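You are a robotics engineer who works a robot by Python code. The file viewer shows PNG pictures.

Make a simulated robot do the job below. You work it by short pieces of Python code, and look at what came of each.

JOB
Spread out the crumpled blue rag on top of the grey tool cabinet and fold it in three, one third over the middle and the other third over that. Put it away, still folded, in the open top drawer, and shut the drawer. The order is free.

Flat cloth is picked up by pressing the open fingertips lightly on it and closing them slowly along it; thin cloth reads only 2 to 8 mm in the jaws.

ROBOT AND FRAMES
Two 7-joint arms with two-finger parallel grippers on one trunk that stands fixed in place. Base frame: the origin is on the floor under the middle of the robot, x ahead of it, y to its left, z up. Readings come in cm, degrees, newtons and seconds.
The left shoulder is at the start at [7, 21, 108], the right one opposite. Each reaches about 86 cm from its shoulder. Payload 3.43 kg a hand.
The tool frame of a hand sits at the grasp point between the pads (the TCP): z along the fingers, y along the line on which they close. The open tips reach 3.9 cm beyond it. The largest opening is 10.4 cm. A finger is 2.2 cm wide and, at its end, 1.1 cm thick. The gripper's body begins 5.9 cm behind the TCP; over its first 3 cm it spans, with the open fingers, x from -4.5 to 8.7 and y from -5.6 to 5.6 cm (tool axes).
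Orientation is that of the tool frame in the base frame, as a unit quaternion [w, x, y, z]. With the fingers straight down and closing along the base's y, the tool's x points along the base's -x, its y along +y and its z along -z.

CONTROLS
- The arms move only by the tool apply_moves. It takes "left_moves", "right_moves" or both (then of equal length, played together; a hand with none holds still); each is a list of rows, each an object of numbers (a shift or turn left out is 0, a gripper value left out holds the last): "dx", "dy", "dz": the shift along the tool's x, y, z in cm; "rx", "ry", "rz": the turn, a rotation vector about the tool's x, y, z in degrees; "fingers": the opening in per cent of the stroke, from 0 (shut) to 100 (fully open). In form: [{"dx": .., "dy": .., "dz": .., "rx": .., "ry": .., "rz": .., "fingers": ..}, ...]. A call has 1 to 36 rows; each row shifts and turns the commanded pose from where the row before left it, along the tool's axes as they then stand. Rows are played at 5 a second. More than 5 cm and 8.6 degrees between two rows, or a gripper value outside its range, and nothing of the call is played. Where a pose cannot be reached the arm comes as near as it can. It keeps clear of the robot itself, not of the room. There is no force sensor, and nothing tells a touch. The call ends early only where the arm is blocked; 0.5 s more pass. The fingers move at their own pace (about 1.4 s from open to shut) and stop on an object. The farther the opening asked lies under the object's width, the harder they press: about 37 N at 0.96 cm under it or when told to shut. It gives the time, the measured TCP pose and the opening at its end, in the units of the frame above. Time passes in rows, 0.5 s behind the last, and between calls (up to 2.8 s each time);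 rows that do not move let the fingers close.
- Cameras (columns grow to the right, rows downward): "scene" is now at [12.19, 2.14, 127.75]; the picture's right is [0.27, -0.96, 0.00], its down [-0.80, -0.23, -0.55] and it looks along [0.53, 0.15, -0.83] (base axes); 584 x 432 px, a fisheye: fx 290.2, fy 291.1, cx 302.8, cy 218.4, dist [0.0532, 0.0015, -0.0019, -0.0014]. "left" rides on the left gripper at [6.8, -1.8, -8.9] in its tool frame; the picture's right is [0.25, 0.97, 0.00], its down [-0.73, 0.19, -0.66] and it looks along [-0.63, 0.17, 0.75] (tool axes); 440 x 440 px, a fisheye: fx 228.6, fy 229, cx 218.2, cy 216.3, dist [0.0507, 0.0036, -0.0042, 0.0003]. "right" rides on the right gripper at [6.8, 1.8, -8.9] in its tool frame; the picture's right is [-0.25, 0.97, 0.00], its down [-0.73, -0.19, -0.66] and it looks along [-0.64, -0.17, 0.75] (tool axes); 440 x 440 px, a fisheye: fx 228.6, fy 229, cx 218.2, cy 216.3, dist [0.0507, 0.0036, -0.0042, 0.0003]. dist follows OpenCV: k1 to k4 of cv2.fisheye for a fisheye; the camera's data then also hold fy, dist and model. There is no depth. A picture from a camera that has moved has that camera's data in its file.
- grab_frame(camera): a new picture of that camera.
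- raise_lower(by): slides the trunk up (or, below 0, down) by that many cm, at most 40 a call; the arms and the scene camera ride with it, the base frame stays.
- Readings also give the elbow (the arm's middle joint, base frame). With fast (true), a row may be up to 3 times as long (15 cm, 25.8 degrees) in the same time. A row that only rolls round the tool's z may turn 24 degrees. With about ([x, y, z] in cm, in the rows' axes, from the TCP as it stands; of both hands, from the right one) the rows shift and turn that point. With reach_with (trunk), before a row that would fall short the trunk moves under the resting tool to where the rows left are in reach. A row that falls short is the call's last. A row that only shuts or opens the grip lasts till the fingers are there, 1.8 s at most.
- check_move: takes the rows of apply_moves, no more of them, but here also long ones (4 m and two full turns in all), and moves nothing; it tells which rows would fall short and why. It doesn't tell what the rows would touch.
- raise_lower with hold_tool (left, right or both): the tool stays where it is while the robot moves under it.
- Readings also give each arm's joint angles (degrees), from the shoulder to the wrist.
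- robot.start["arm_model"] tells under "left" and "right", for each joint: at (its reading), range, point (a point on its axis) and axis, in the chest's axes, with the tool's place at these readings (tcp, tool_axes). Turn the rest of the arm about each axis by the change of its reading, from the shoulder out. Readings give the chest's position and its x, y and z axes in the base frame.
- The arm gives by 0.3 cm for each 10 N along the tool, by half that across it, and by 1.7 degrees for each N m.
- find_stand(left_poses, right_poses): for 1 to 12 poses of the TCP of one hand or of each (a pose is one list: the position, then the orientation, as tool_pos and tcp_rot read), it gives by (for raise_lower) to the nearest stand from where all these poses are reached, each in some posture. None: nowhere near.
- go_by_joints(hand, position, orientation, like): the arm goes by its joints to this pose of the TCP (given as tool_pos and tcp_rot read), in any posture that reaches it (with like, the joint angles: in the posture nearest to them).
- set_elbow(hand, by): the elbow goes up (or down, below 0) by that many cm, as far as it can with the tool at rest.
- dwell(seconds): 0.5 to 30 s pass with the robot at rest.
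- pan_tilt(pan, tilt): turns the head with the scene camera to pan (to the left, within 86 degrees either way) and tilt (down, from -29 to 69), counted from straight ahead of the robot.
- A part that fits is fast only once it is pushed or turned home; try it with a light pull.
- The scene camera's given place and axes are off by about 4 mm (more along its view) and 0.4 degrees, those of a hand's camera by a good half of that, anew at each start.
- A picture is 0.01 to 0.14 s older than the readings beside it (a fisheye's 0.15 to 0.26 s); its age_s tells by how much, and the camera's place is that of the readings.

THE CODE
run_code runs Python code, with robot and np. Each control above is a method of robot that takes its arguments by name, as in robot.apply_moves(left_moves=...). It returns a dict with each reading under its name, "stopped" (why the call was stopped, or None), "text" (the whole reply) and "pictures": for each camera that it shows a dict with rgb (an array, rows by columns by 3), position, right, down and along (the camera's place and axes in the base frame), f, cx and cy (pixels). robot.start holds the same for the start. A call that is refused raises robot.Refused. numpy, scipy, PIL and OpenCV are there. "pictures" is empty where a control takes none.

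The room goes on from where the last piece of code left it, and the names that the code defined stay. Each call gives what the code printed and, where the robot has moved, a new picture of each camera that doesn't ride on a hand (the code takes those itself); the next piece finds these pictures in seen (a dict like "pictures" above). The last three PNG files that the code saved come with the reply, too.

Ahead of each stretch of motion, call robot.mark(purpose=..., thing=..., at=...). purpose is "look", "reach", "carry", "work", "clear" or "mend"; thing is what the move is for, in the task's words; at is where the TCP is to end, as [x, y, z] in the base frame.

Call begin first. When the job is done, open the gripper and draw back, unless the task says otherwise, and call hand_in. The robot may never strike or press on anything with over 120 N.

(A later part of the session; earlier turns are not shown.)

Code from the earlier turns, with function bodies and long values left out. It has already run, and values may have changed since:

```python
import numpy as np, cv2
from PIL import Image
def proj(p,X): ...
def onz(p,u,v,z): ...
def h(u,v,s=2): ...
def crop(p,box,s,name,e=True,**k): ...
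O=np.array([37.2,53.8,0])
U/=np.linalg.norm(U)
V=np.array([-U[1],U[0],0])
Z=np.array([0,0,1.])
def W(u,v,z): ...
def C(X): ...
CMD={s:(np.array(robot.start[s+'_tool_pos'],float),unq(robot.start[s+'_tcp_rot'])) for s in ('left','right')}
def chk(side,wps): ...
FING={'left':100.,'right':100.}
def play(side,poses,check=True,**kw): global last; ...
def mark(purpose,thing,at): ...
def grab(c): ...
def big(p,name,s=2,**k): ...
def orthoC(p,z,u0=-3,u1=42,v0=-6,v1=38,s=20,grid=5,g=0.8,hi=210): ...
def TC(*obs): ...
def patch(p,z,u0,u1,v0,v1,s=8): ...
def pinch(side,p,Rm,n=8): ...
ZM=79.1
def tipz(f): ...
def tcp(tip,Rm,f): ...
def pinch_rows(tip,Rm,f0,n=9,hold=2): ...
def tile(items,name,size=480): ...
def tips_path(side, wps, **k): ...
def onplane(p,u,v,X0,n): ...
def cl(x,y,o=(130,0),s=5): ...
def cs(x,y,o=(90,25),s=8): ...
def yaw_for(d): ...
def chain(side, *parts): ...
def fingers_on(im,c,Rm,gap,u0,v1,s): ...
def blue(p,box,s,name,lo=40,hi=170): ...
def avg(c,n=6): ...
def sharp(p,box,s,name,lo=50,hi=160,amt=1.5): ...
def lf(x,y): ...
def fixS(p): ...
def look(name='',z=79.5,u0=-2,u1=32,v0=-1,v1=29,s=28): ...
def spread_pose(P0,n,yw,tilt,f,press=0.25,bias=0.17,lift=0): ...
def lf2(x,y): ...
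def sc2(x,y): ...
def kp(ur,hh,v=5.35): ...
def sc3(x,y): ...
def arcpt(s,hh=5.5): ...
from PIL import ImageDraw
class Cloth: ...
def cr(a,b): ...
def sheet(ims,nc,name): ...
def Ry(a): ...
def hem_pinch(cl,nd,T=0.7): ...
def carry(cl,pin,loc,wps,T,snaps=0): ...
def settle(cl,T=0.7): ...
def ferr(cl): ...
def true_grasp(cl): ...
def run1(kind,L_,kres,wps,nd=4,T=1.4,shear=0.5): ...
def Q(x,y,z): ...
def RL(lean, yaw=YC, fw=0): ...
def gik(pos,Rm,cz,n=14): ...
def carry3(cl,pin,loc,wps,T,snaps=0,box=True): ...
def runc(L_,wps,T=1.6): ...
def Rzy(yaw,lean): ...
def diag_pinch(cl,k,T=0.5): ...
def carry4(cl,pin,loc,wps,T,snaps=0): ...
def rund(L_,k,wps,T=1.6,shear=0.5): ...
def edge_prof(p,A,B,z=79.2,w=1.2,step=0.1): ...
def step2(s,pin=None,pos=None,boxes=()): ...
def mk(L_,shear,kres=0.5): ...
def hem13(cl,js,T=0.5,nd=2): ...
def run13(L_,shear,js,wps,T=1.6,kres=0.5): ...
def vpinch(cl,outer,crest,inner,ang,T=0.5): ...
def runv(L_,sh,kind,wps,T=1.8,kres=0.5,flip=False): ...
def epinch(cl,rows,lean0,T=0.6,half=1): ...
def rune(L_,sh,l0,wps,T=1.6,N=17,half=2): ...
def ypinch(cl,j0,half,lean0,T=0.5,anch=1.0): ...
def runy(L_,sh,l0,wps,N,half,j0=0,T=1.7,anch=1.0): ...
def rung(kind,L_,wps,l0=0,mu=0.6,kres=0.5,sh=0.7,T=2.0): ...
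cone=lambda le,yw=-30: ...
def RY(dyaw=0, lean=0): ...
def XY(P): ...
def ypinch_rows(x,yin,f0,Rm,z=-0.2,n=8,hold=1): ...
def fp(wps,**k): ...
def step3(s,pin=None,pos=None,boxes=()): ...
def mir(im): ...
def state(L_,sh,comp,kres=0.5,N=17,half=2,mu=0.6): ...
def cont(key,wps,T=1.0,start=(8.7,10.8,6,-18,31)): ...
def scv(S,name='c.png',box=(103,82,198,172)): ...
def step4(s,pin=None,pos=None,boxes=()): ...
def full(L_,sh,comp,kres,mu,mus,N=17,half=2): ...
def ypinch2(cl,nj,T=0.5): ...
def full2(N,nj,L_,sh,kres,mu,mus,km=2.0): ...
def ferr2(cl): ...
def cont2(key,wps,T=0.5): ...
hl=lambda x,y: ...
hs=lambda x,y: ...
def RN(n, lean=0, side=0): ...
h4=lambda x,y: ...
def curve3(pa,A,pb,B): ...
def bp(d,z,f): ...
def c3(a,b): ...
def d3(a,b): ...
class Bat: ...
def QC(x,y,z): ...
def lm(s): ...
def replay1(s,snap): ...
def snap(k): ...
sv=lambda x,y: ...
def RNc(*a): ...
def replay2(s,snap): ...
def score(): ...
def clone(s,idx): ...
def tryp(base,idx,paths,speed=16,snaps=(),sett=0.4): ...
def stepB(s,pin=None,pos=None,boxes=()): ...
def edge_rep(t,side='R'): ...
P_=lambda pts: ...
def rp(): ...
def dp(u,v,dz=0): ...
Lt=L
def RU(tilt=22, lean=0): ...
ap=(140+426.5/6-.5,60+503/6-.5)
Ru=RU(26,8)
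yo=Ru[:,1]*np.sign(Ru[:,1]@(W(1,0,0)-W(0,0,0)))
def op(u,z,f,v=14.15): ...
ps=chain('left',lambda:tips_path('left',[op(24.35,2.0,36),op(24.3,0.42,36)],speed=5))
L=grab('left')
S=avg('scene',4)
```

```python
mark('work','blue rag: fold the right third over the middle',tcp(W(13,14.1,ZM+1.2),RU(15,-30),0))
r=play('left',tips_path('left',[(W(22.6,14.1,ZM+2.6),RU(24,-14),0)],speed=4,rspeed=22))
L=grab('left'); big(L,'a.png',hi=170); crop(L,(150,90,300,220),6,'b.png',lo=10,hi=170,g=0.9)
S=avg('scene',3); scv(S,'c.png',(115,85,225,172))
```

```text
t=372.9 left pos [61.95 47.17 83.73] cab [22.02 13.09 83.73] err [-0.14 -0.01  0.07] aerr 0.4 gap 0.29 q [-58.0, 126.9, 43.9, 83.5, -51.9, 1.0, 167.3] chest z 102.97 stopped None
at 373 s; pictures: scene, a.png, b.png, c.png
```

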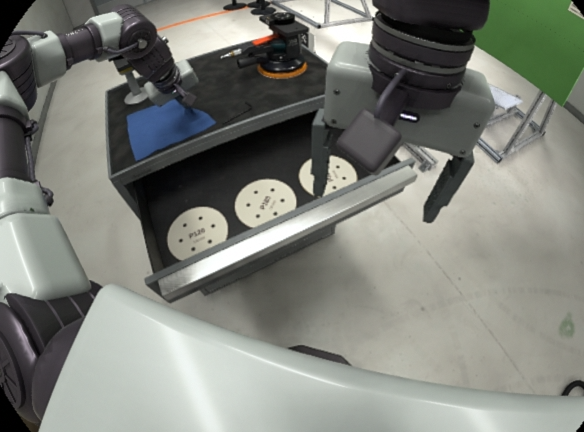

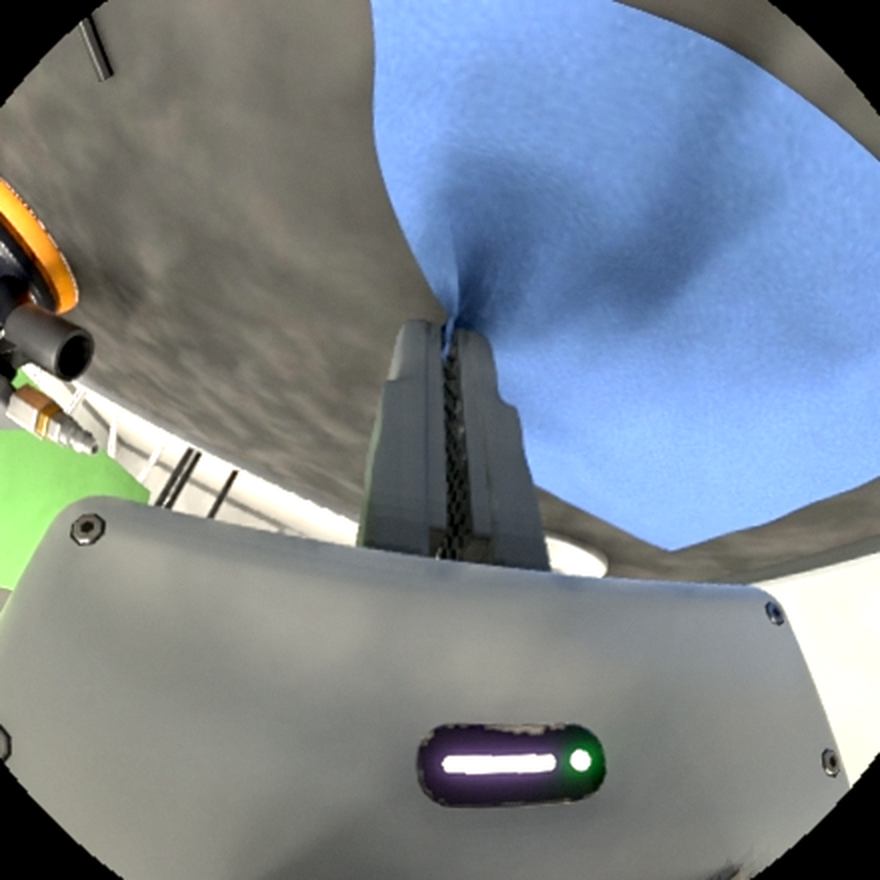

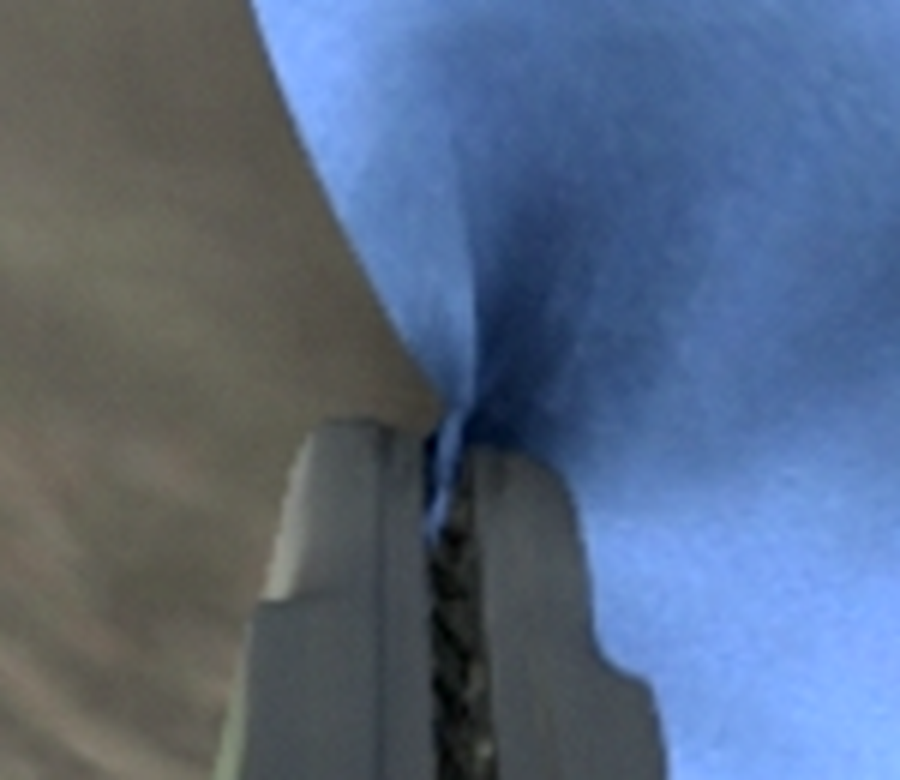

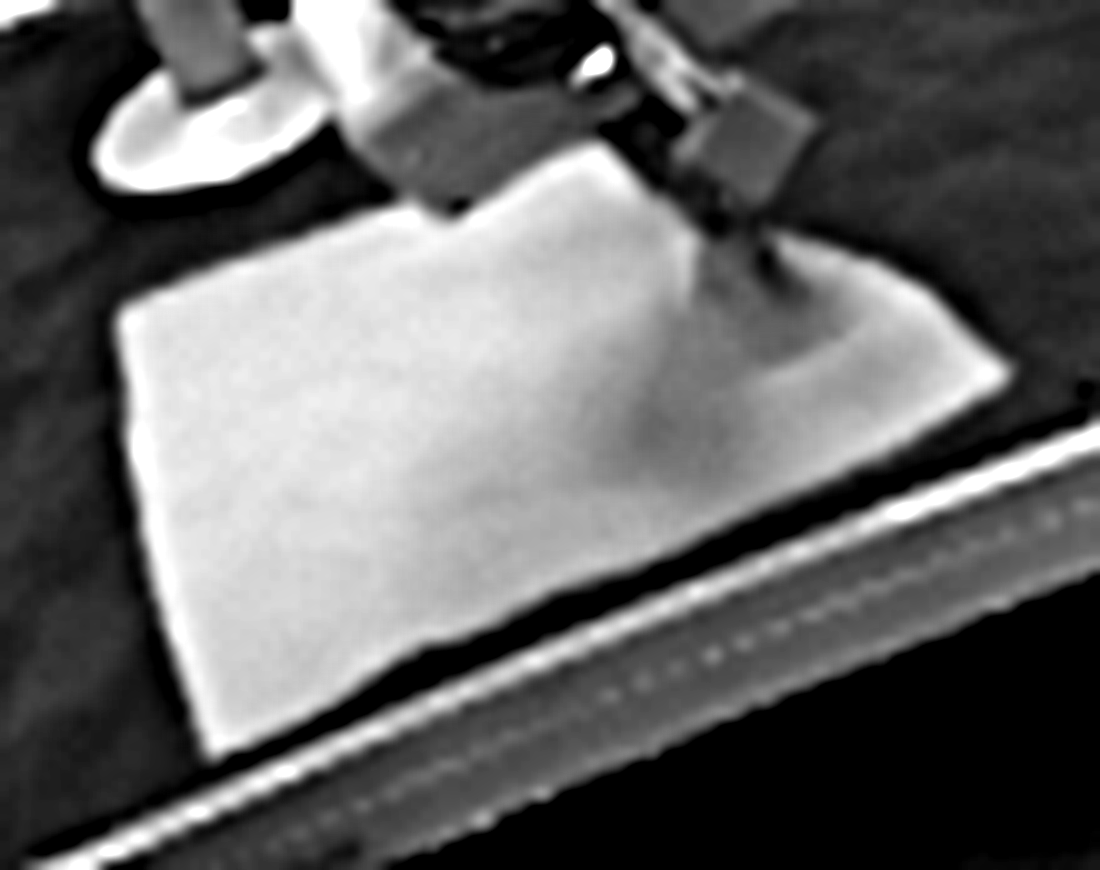

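```python
mark('mend','blue rag: grip the bare right edge anew',tcp(W(25.3,14.1,ZM+0.6),RU(26,2),0))
Ru=RU(26,2)
ps=chain('left',lambda:tips_path('left',[(W(23.6,14.1,ZM+2.0),Ru,0)],speed=4,rspeed=25),
   lambda:tips_path('left',[(W(24.1,14.1,ZM+2.6),Ru,22)],speed=1.5,nmin=3),
   lambda:tips_path('left',[(W(24.8,13.4,ZM+4.8),Ru,22)],speed=5))
r=play('left',ps)
L=grab('left'); big(L,'a.png',hi=170); orthoC(L,79.2,u0=-2,u1=32,v0=-1,v1=29,s=28,hi=170,g=1).save('b.png')
S=avg('scene',3); scv(S,'c.png',(115,85,225,172))
```

```text
t=381.4 left pos [63.25 44.49 86.35] cab [24.85 12.15 86.35] err [-0.1  -0.06  0.13] aerr 0.7 gap 2.35 q [-58.2, 142.7, 41.0, 76.0, -64.1, 4.5, 169.0] chest z 103.07 stopped None
at 381 s; pictures: scene, a.png, b.png, c.png
```

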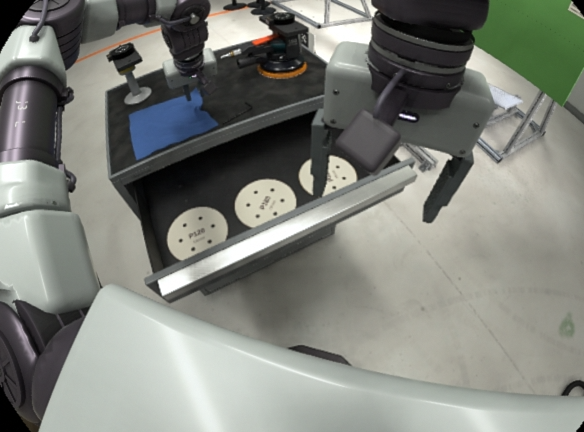

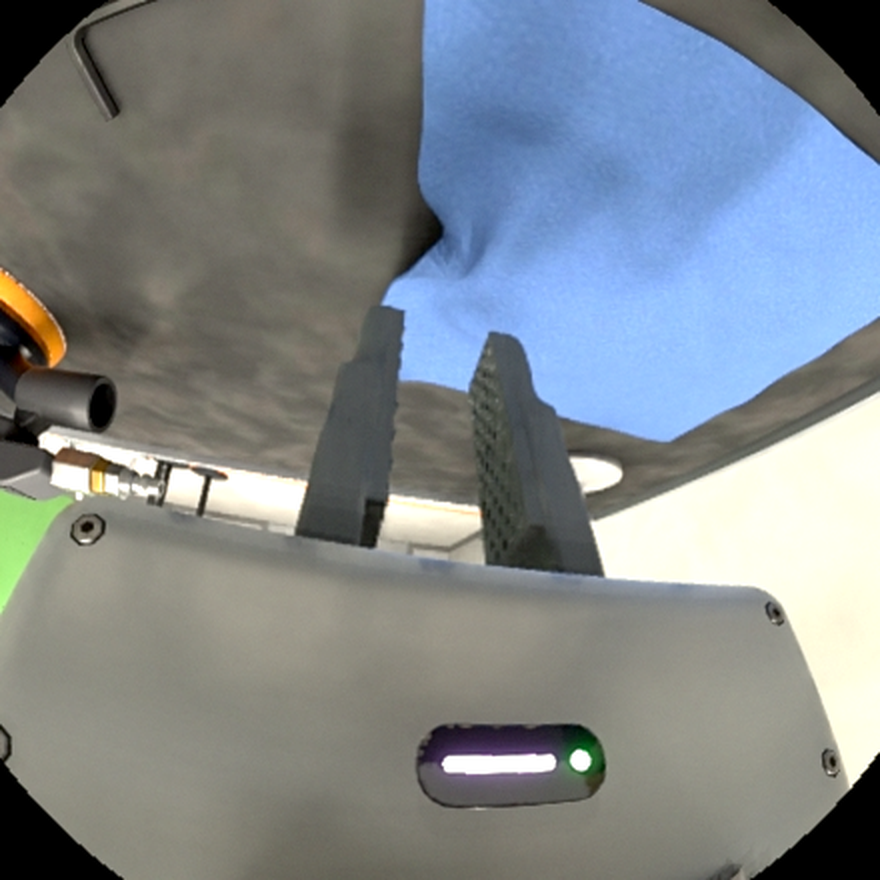

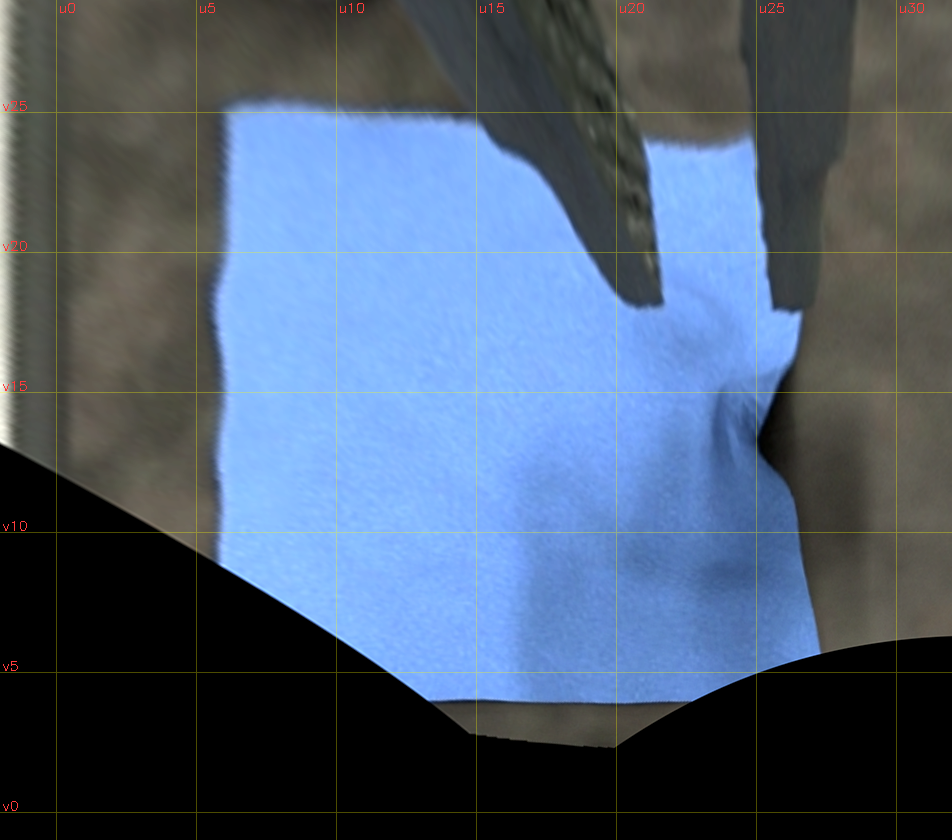

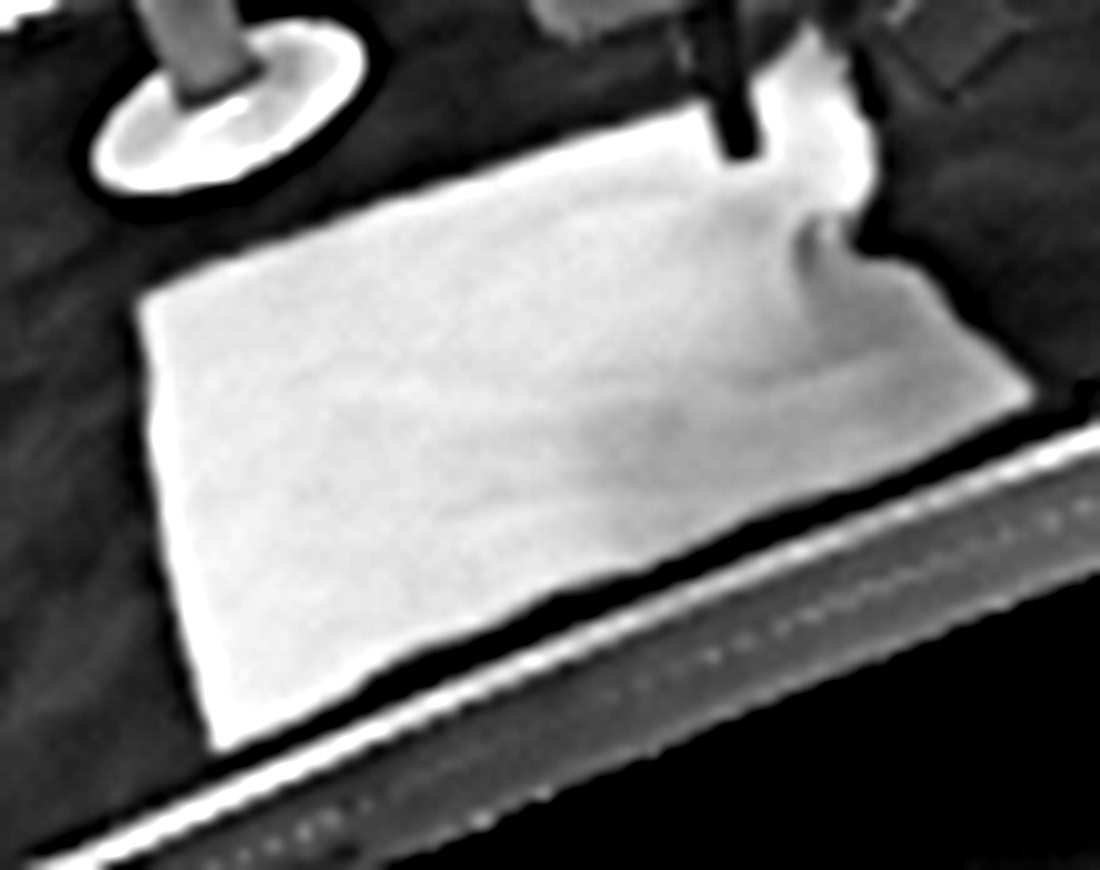

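```python
L7=grab('left'); S7=fixS(avg('scene',4))
crop(L7,(180,75,260,165),11,'z0.png',lo=0,hi=170,g=0.8)
im=np.array(Image.fromarray(S7['rgb'].astype(np.uint8)).crop((185,95,215,122)).resize((900,810),Image.BICUBIC)).astype(np.float32)
ims=Image.fromarray(np.clip(im*1.7,0,255).astype(np.uint8)); D=ImageDraw.Draw(ims)
for k,px in enumerate([(422,150),(420,185),(429,204),(443,226),(438,241),(420,258),(398,277),(385,293)]):
    ln=[]
    for z in (79.2,79.7,80.2,80.7,81.2):
        q=proj(S7,onz(L7,*h(*px),z)); q=((q[0]+.5-185)*30,(q[1]+.5-95)*30); ln.append(q); D.ellipse([q[0]-3,q[1]-3,q[0]+3,q[1]+3],fill='red')
    D.line(ln,fill='red'); D.text((ln[0][0]+5,ln[0][1]),str(k),fill='yellow'); print(k,C(onz(L7,*h(*px),79.2)).round(1),C(onz(L7,*h(*px),80.2)).round(1))
ims.save('z1.png')
```

```text
0 [26.4 10.  79.2] [26.5  9.4 80.2]
1 [26.2 11.4 79.2] [26.3 10.6 80.2]
2 [25.8 12.  79.2] [25.9 11.2 80.2]
3 [25.1 12.8 79.2] [25.2 12.  80.2]
4 [25.1 13.6 79.2] [25.2 12.6 80.2]
5 [25.6 14.6 79.2] [25.6 13.6 80.2]
6 [26.2 15.9 79.2] [26.2 14.8 80.2]
7 [26.5 17.1 79.2] [26.6 15.8 80.2]
at 381 s; pictures: z0.png, z1.png
```

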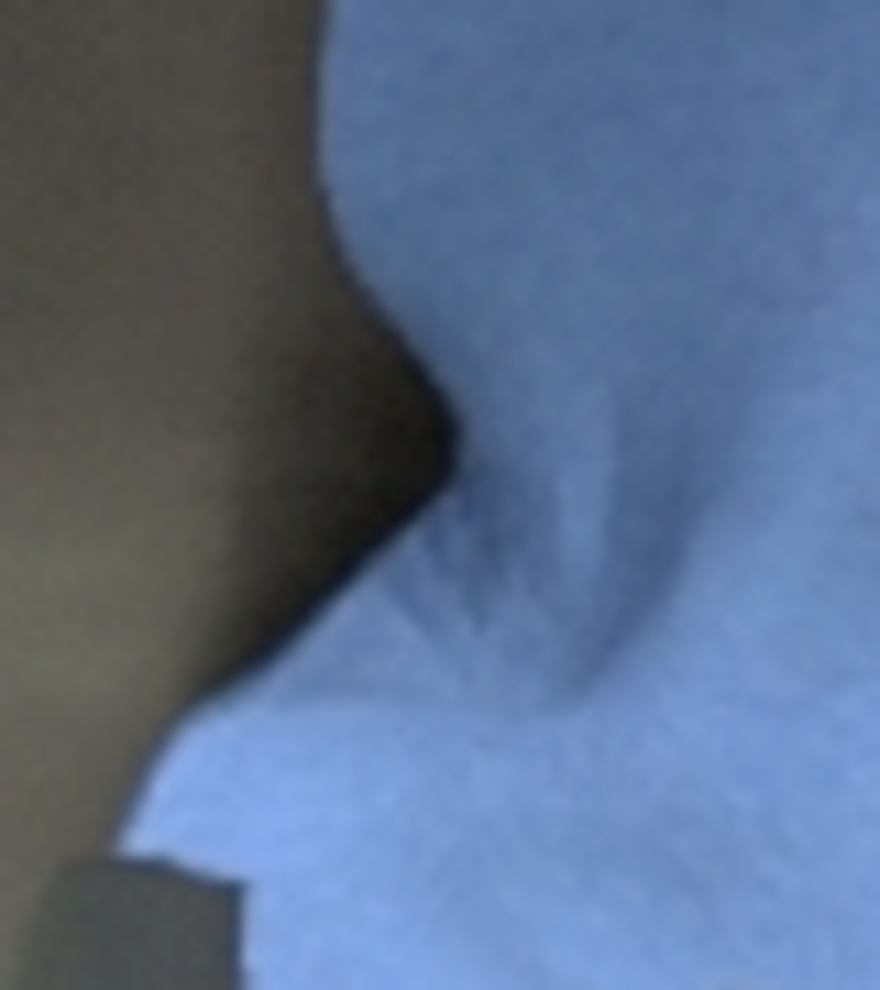

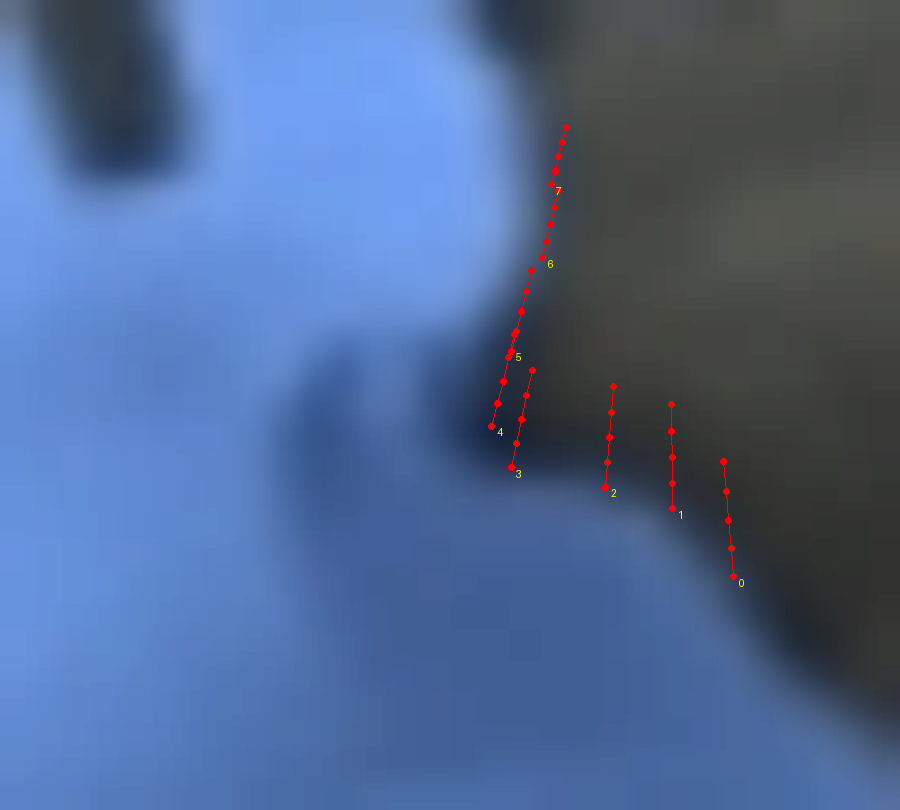

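```python
L,S=look()
print(CMD['left'], FING)
import inspect
```

```text
(array([63.35361182, 44.54869499, 86.21659162]), array([[-0.65426099, -0.69762363,  0.29199969],
       [-0.61644736,  0.71561393,  0.32846516],
       [-0.4381041 ,  0.0348995 , -0.89824653]])) {'left': 22.0, 'right': 100.0}
at 381 s; pictures: a.png, b.png, c.png
```

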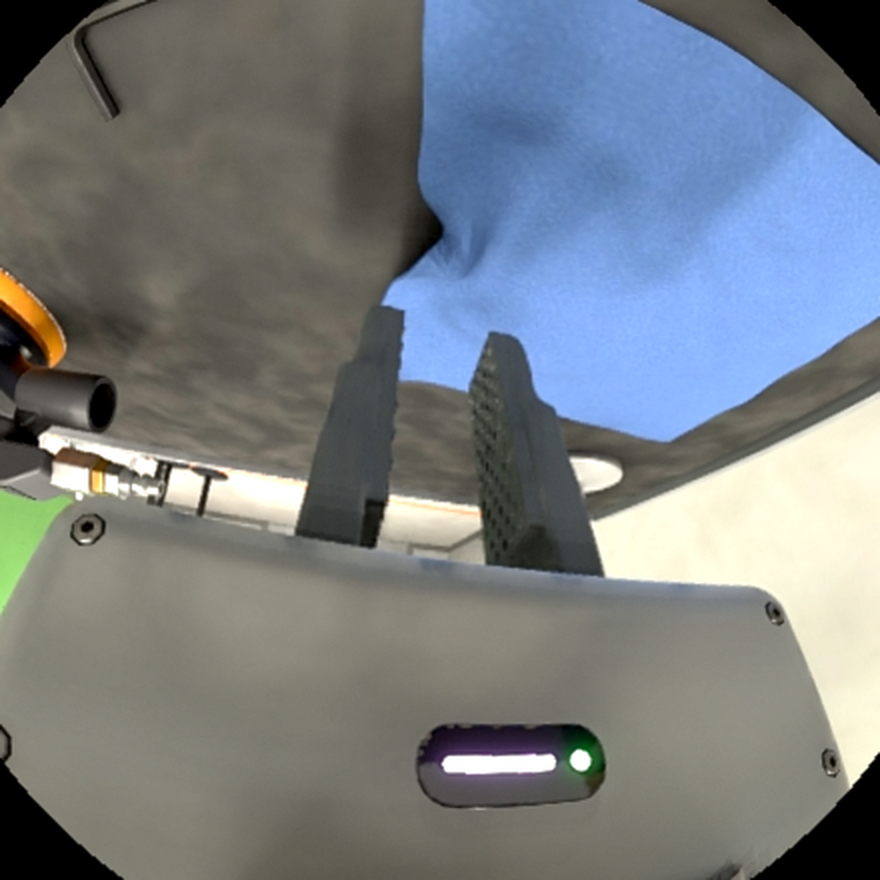

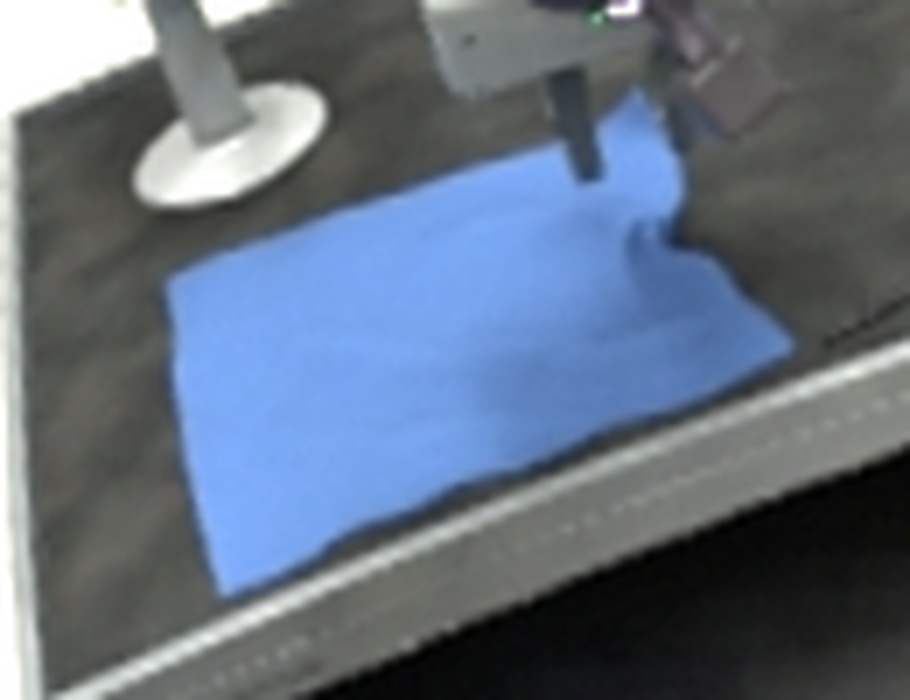

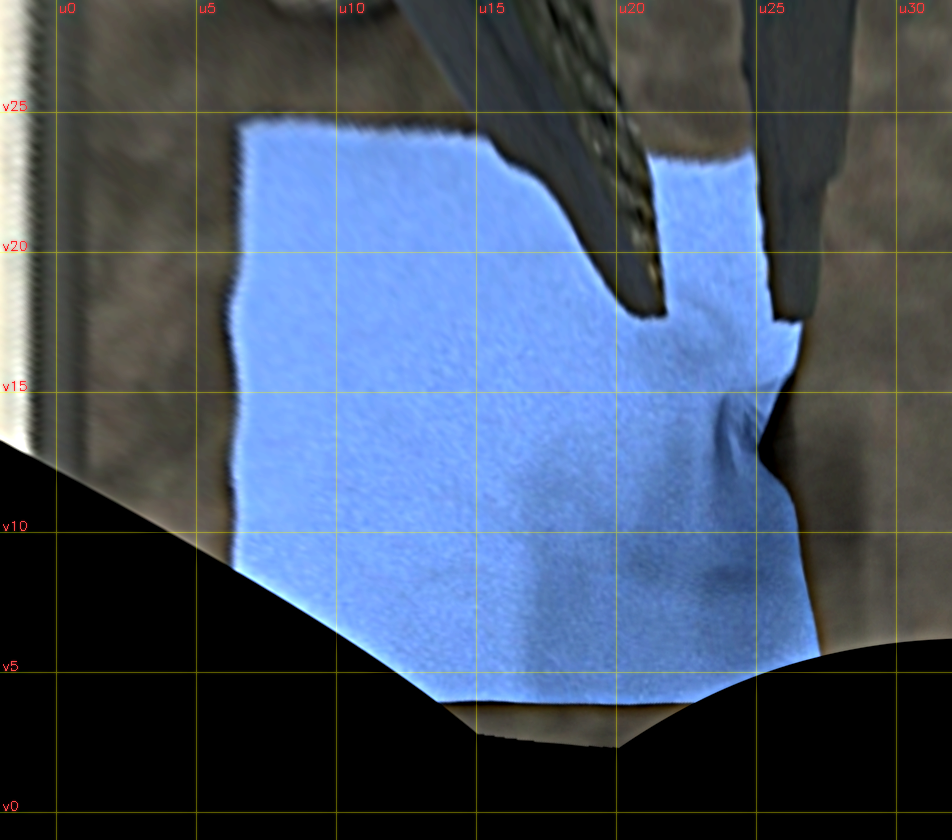

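```python
L_a=L
mark('look','blue rag',tcp(W(20.8,13.4,ZM+4.0),RU(26,0),22))
r=play('left',tips_path('left',[(W(20.8,13.4,ZM+4.0),RU(26,0),22)]))
L_b=avg('left',2)
print(C(L_a['position']),C(L_b['position']))
big(L_b,'a.png',hi=170)
def o2(p,name,z=79.2,box=(21,29,8,19),s=80,hi=170):
    im=np.array(orthoC(p,z,u0=box[0],u1=box[1],v0=box[2],v1=box[3],s=s,grid=1,hi=hi,g=0.8))
    Image.fromarray(im).save(name)
o2(L_a,'b.png'); o2(L_b,'c.png')
```

```text
t=382.6 left pos [60.3  47.39 85.58] cab [20.71 12.07 85.58] err [-0.2  -0.08  0.16] aerr 0.5 gap 2.35 q [-55.2, 135.1, 39.9, 83.1, -62.5, 0.7, 168.3] chest z 103.07 stopped None
[26.71022978  2.17157202 91.42      ] [22.55385883  2.03380237 90.7       ]
at 383 s; pictures: scene, a.png, b.png, c.png
```

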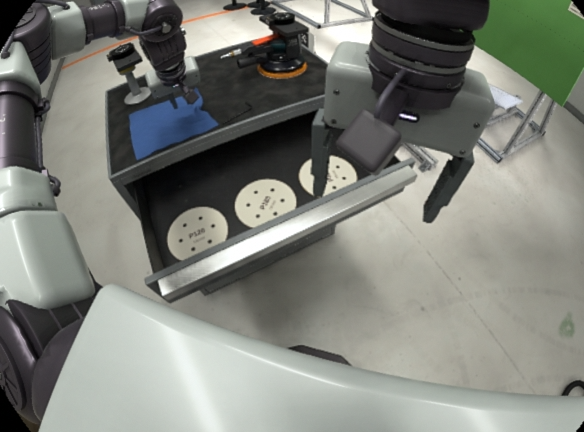

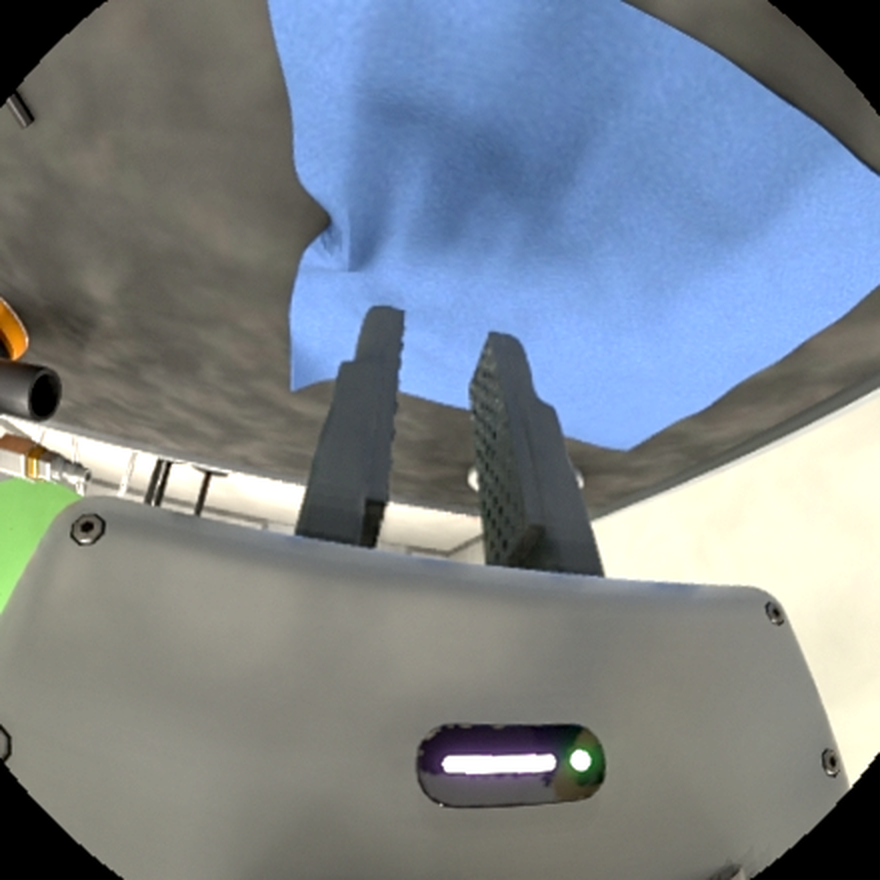

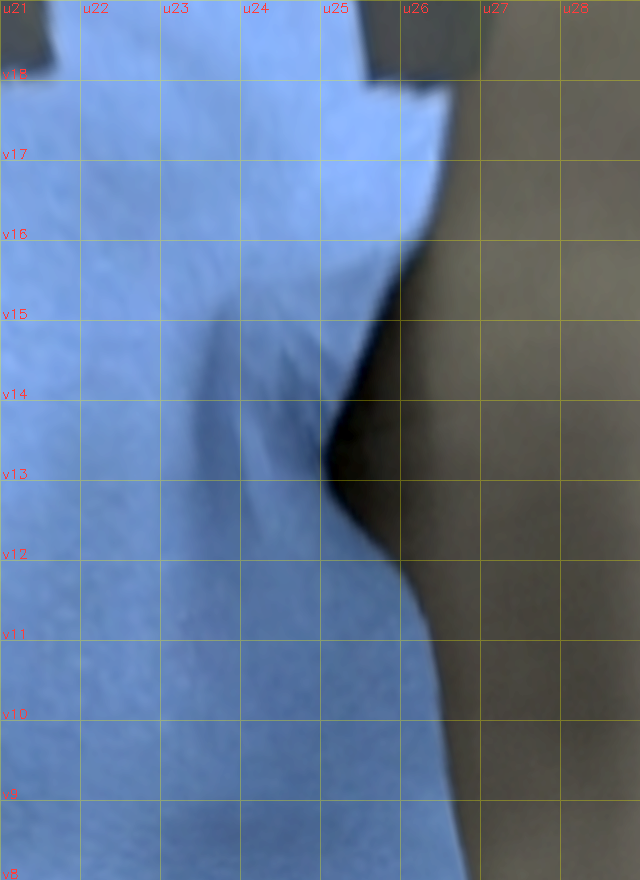

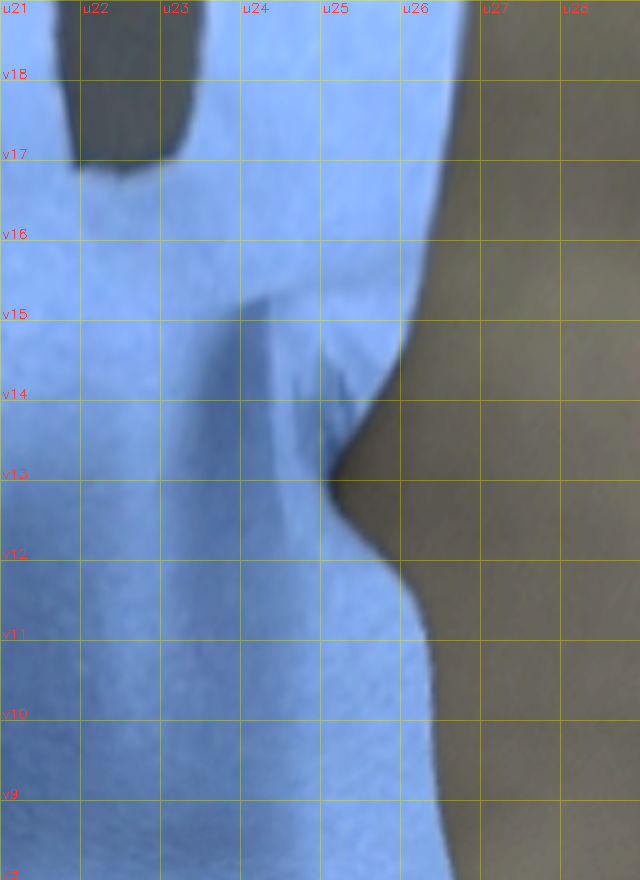

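```python
def edge_u(p,vs,u0=23,u1=29,z=79.2,sign=1):
    us=np.arange(u0,u1,0.02); out=[]
    im=p['rgb'].astype(np.float32); bl=im[...,2]-im[...,0]
    for v in vs:
        X=O+us[:,None]*U+v*V+z*Z
        uv=proj(p,X[None]).astype(np.float32)
        s=cv2.remap(bl,uv[...,0],uv[...,1],cv2.INTER_LINEAR)[0]
        if sign<0: s=s[::-1]; uu=us[::-1]
        else: uu=us
        idx=np.where(s>18)[0]
        if len(idx)==0: out.append(np.nan); continue
        i=idx[-1]; ref=s[max(0,i-20):i].max(); bg=s[min(len(s)-1,i+15):i+25].mean() if i+16<len(s) else -5
        th=(ref+bg)/2; j=np.where(s[:i+5]>th)[0][-1]; out.append(uu[j])
    return np.array(out)
vs=np.arange(7,17.6,0.1)
ea=edge_u(L_a,vs); eb=edge_u(L_b,vs)
ca=C(L_a['position']); cb=C(L_b['position'])
for v,u in list(zip(vs,ea))[::3]:
    best=None
    for hh in np.arange(-0.6,2.6,0.02):
        P=ca+(np.array([u,v,79.2])-ca)*(ca[2]-79.2-hh)/(ca[2]-79.2)
        Qb=cb+(P-cb)*(cb[2]-79.2)/(cb[2]-P[2])
        e=abs(np.interp(Qb[1],vs,eb)-Qb[0])
        if best is None or e<best[0]: best=(e,P,hh)
    print(round(v,1),round(u,2),best[1][:2].round(2),round(best[2],2))
for R_ in [(26,0),(26,-2),(28,0),(24,-2),(22,-3),(28,2),(30,3)]:
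    Rm=RU(*R_); print(R_,chk('left',[(tcp(W(25.5,13.5,ZM+2.6),Rm,15),Rm),(tcp(W(25.5,13.5,ZM+0.35),Rm,15),Rm)]))
```

```text
7.0 27.06 [27.07  7.16] -0.4
7.3 27.0 [27.01  7.48] -0.44
7.6 26.92 [26.93  7.8 ] -0.44
7.9 26.86 [26.87  8.13] -0.5
8.2 26.8 [26.8   8.48] -0.56
8.5 26.72 [26.72  8.76] -0.5
8.8 26.66 [26.66  9.07] -0.5
9.1 26.62 [26.62  9.38] -0.5
9.4 26.58 [26.58  9.67] -0.46
9.7 26.54 [26.53  9.97] -0.44
10.0 26.5 [26.49 10.22] -0.34
10.3 26.46 [26.46 10.45] -0.22
10.6 26.44 [26.44 10.75] -0.22
10.9 26.38 [26.38 11.01] -0.16
11.2 26.3 [26.3  11.27] -0.1
11.5 26.18 [26.18 11.55] -0.06
11.8 26.02 [26.01 11.93] -0.16
12.1 25.76 [25.74 12.26] -0.2
12.4 25.46 [25.44 12.57] -0.2
12.7 25.18 [25.17 12.79] -0.1
13.0 25.04 [25.06 12.89] 0.12
13.3 25.02 [25.1  12.79] 0.56
13.6 25.12 [25.24 12.74] 0.92
13.9 25.24 [25.37 12.84] 1.1
14.2 25.36 [25.49 13.  ] 1.22
14.5 25.5 [25.62 13.23] 1.26
14.8 25.6 [25.71 13.5 ] 1.26
15.1 25.72 [25.81 13.87] 1.16
15.4 25.86 [25.93 14.36] 0.96
15.7 26.02 [26.06 14.9 ] 0.72
16.0 26.22 [26.23 15.68] 0.28
16.3 26.34 [26.35 16.09] 0.18
16.6 26.44 [26.44 16.53] 0.06
16.9 26.5 [26.5 16.9] 0.0
17.2 26.54 [26.54 17.13] 0.06
17.5 26.58 [26.58 17.42] 0.06
(26, 0) every row is in reach
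(26, -2) every row is in reach
(28, 0) every row is in reach
(24, -2) every row is in reach
(22, -3) every row is in reach
(28, 2) every row is in reach
(30, 3) every row is in reach
at 383 s; pictures: scene
```

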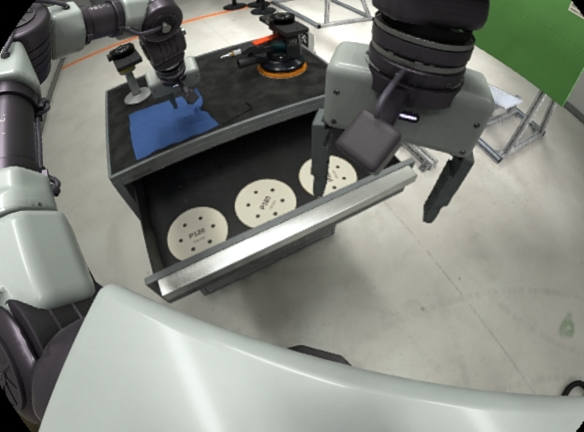

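```python
Rg=RU(26,1); G=np.array([25.55,13.75])
mark('reach','blue rag',tcp(W(*G,ZM+0.35),Rg,15.5))
r=play('left',tips_path('left',[(W(G[0],G[1]-0.1,ZM+2.6),Rg,15.5)]))
L_c=avg('left',2)
print(C(L_c['position']))
crop(L_c,(160,90,300,210),7,'a.png',lo=0,hi=170,g=0.8)
o2(L_c,'c.png')
```

```text
t=383.9 left pos [63.97 44.16 84.03] cab [25.59 12.44 84.03] err [-0.09 -0.09  0.11] aerr 0.5 gap 1.66 q [-61.1, 143.0, 41.1, 75.3, -61.4, 3.3, 170.2] chest z 103.07 stopped None
[27.53576757  2.31644216 89.11      ]
at 384 s; pictures: scene, a.png, c.png
```

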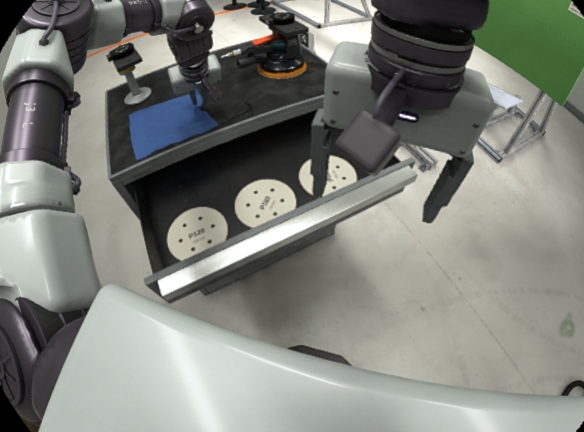

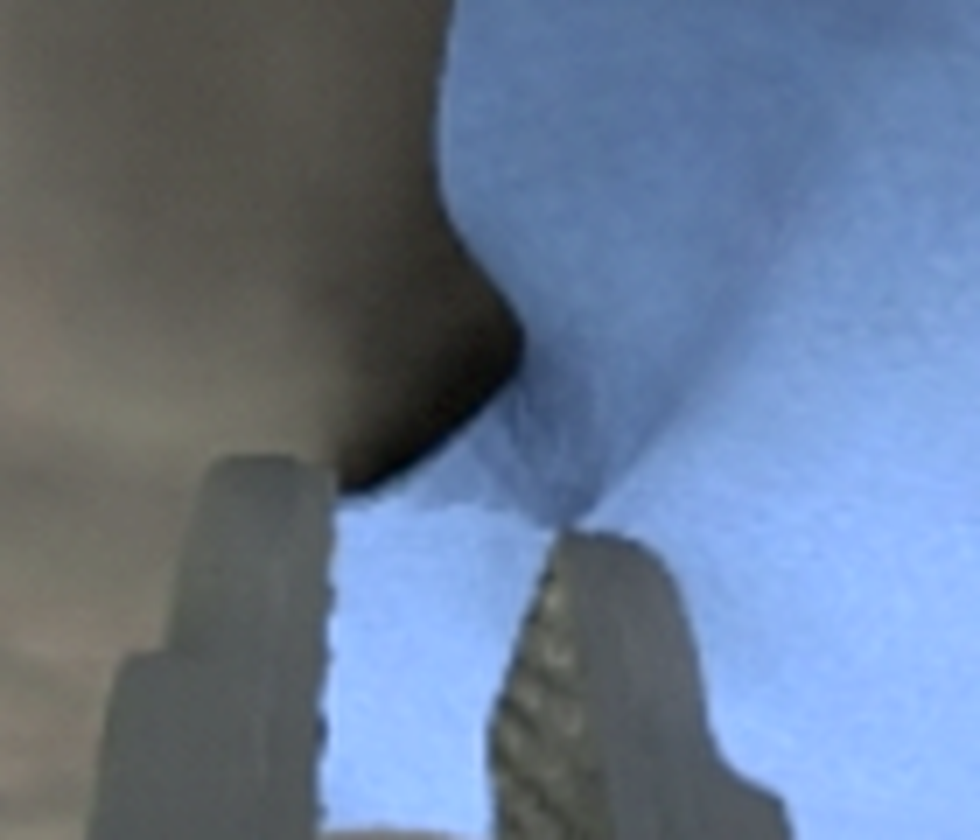

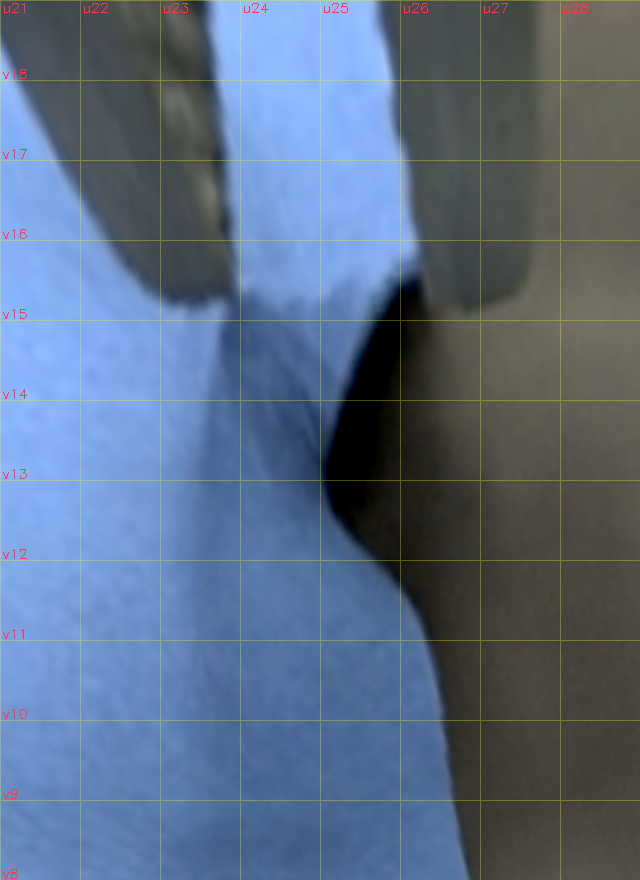

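```python
r=play('left',tips_path('left',[(W(G[0],G[1],ZM+0.5),Rg,15.5)],nmin=4))
L_d=grab('left')
print(C(L_d['position']))
crop(L_d,(160,90,300,210),7,'a.png',lo=0,hi=170,g=0.8)
o2(L_d,'c.png')
```

```text
t=384.9 left pos [64.05 44.32 81.86] cab [25.53 12.61 81.86] err [-0.08  0.    0.04] aerr 0.5 gap 1.66 q [-63.5, 142.7, 40.9, 75.1, -59.4, 1.9, 170.7] chest z 103.07 stopped None
[27.27852956  2.52531678 87.09      ]
at 385 s; pictures: scene, a.png, c.png
```

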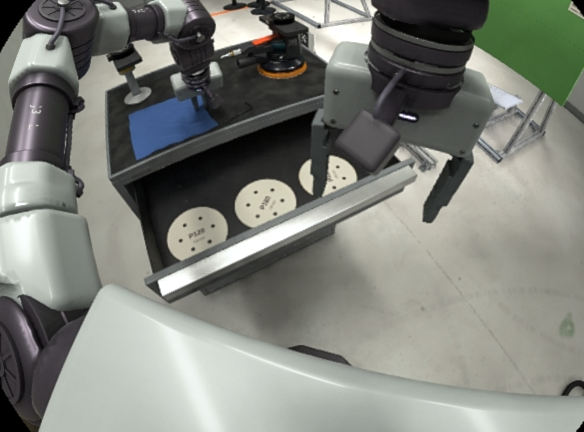

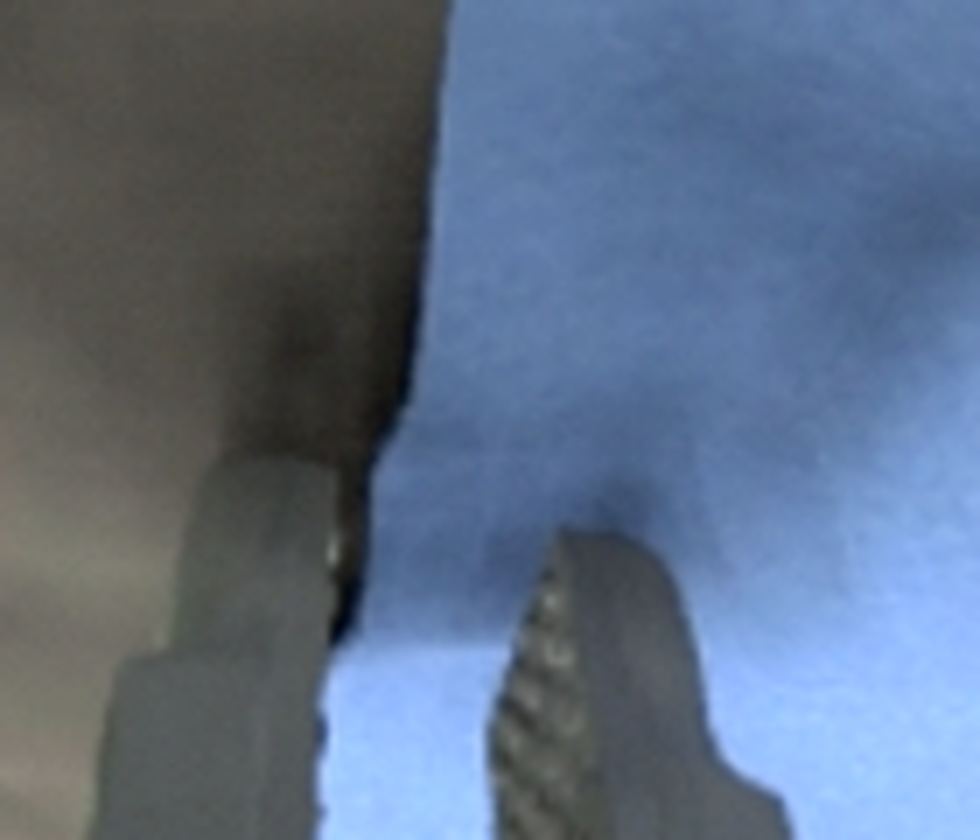

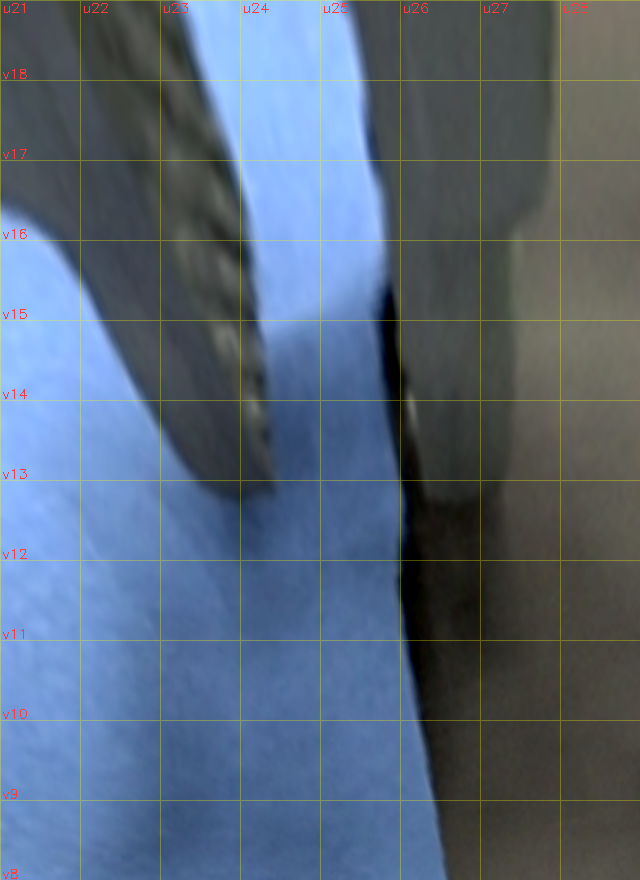

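```python
tip=W(G[0],G[1],ZM+0.5)
poses=[(tcp(tip,Rg,f),Rg,f) for f in (12,9,6,3,0,0,0)]
r=play('left',poses)
L_e=grab('left')
crop(L_e,(160,90,300,210),7,'a.png',lo=0,hi=170,g=0.8)
big(L_e,'b.png',hi=170)
```

```text
t=397.3 left pos [64.1  44.37 81.73] cab [25.53 12.68 81.73] err [-0.11 -0.03  0.15] aerr 0.6 gap 0.16 q [-63.8, 142.9, 40.8, 74.9, -59.3, 1.7, 170.7] chest z 103.07 stopped None
at 397 s; pictures: scene, a.png, b.png
```

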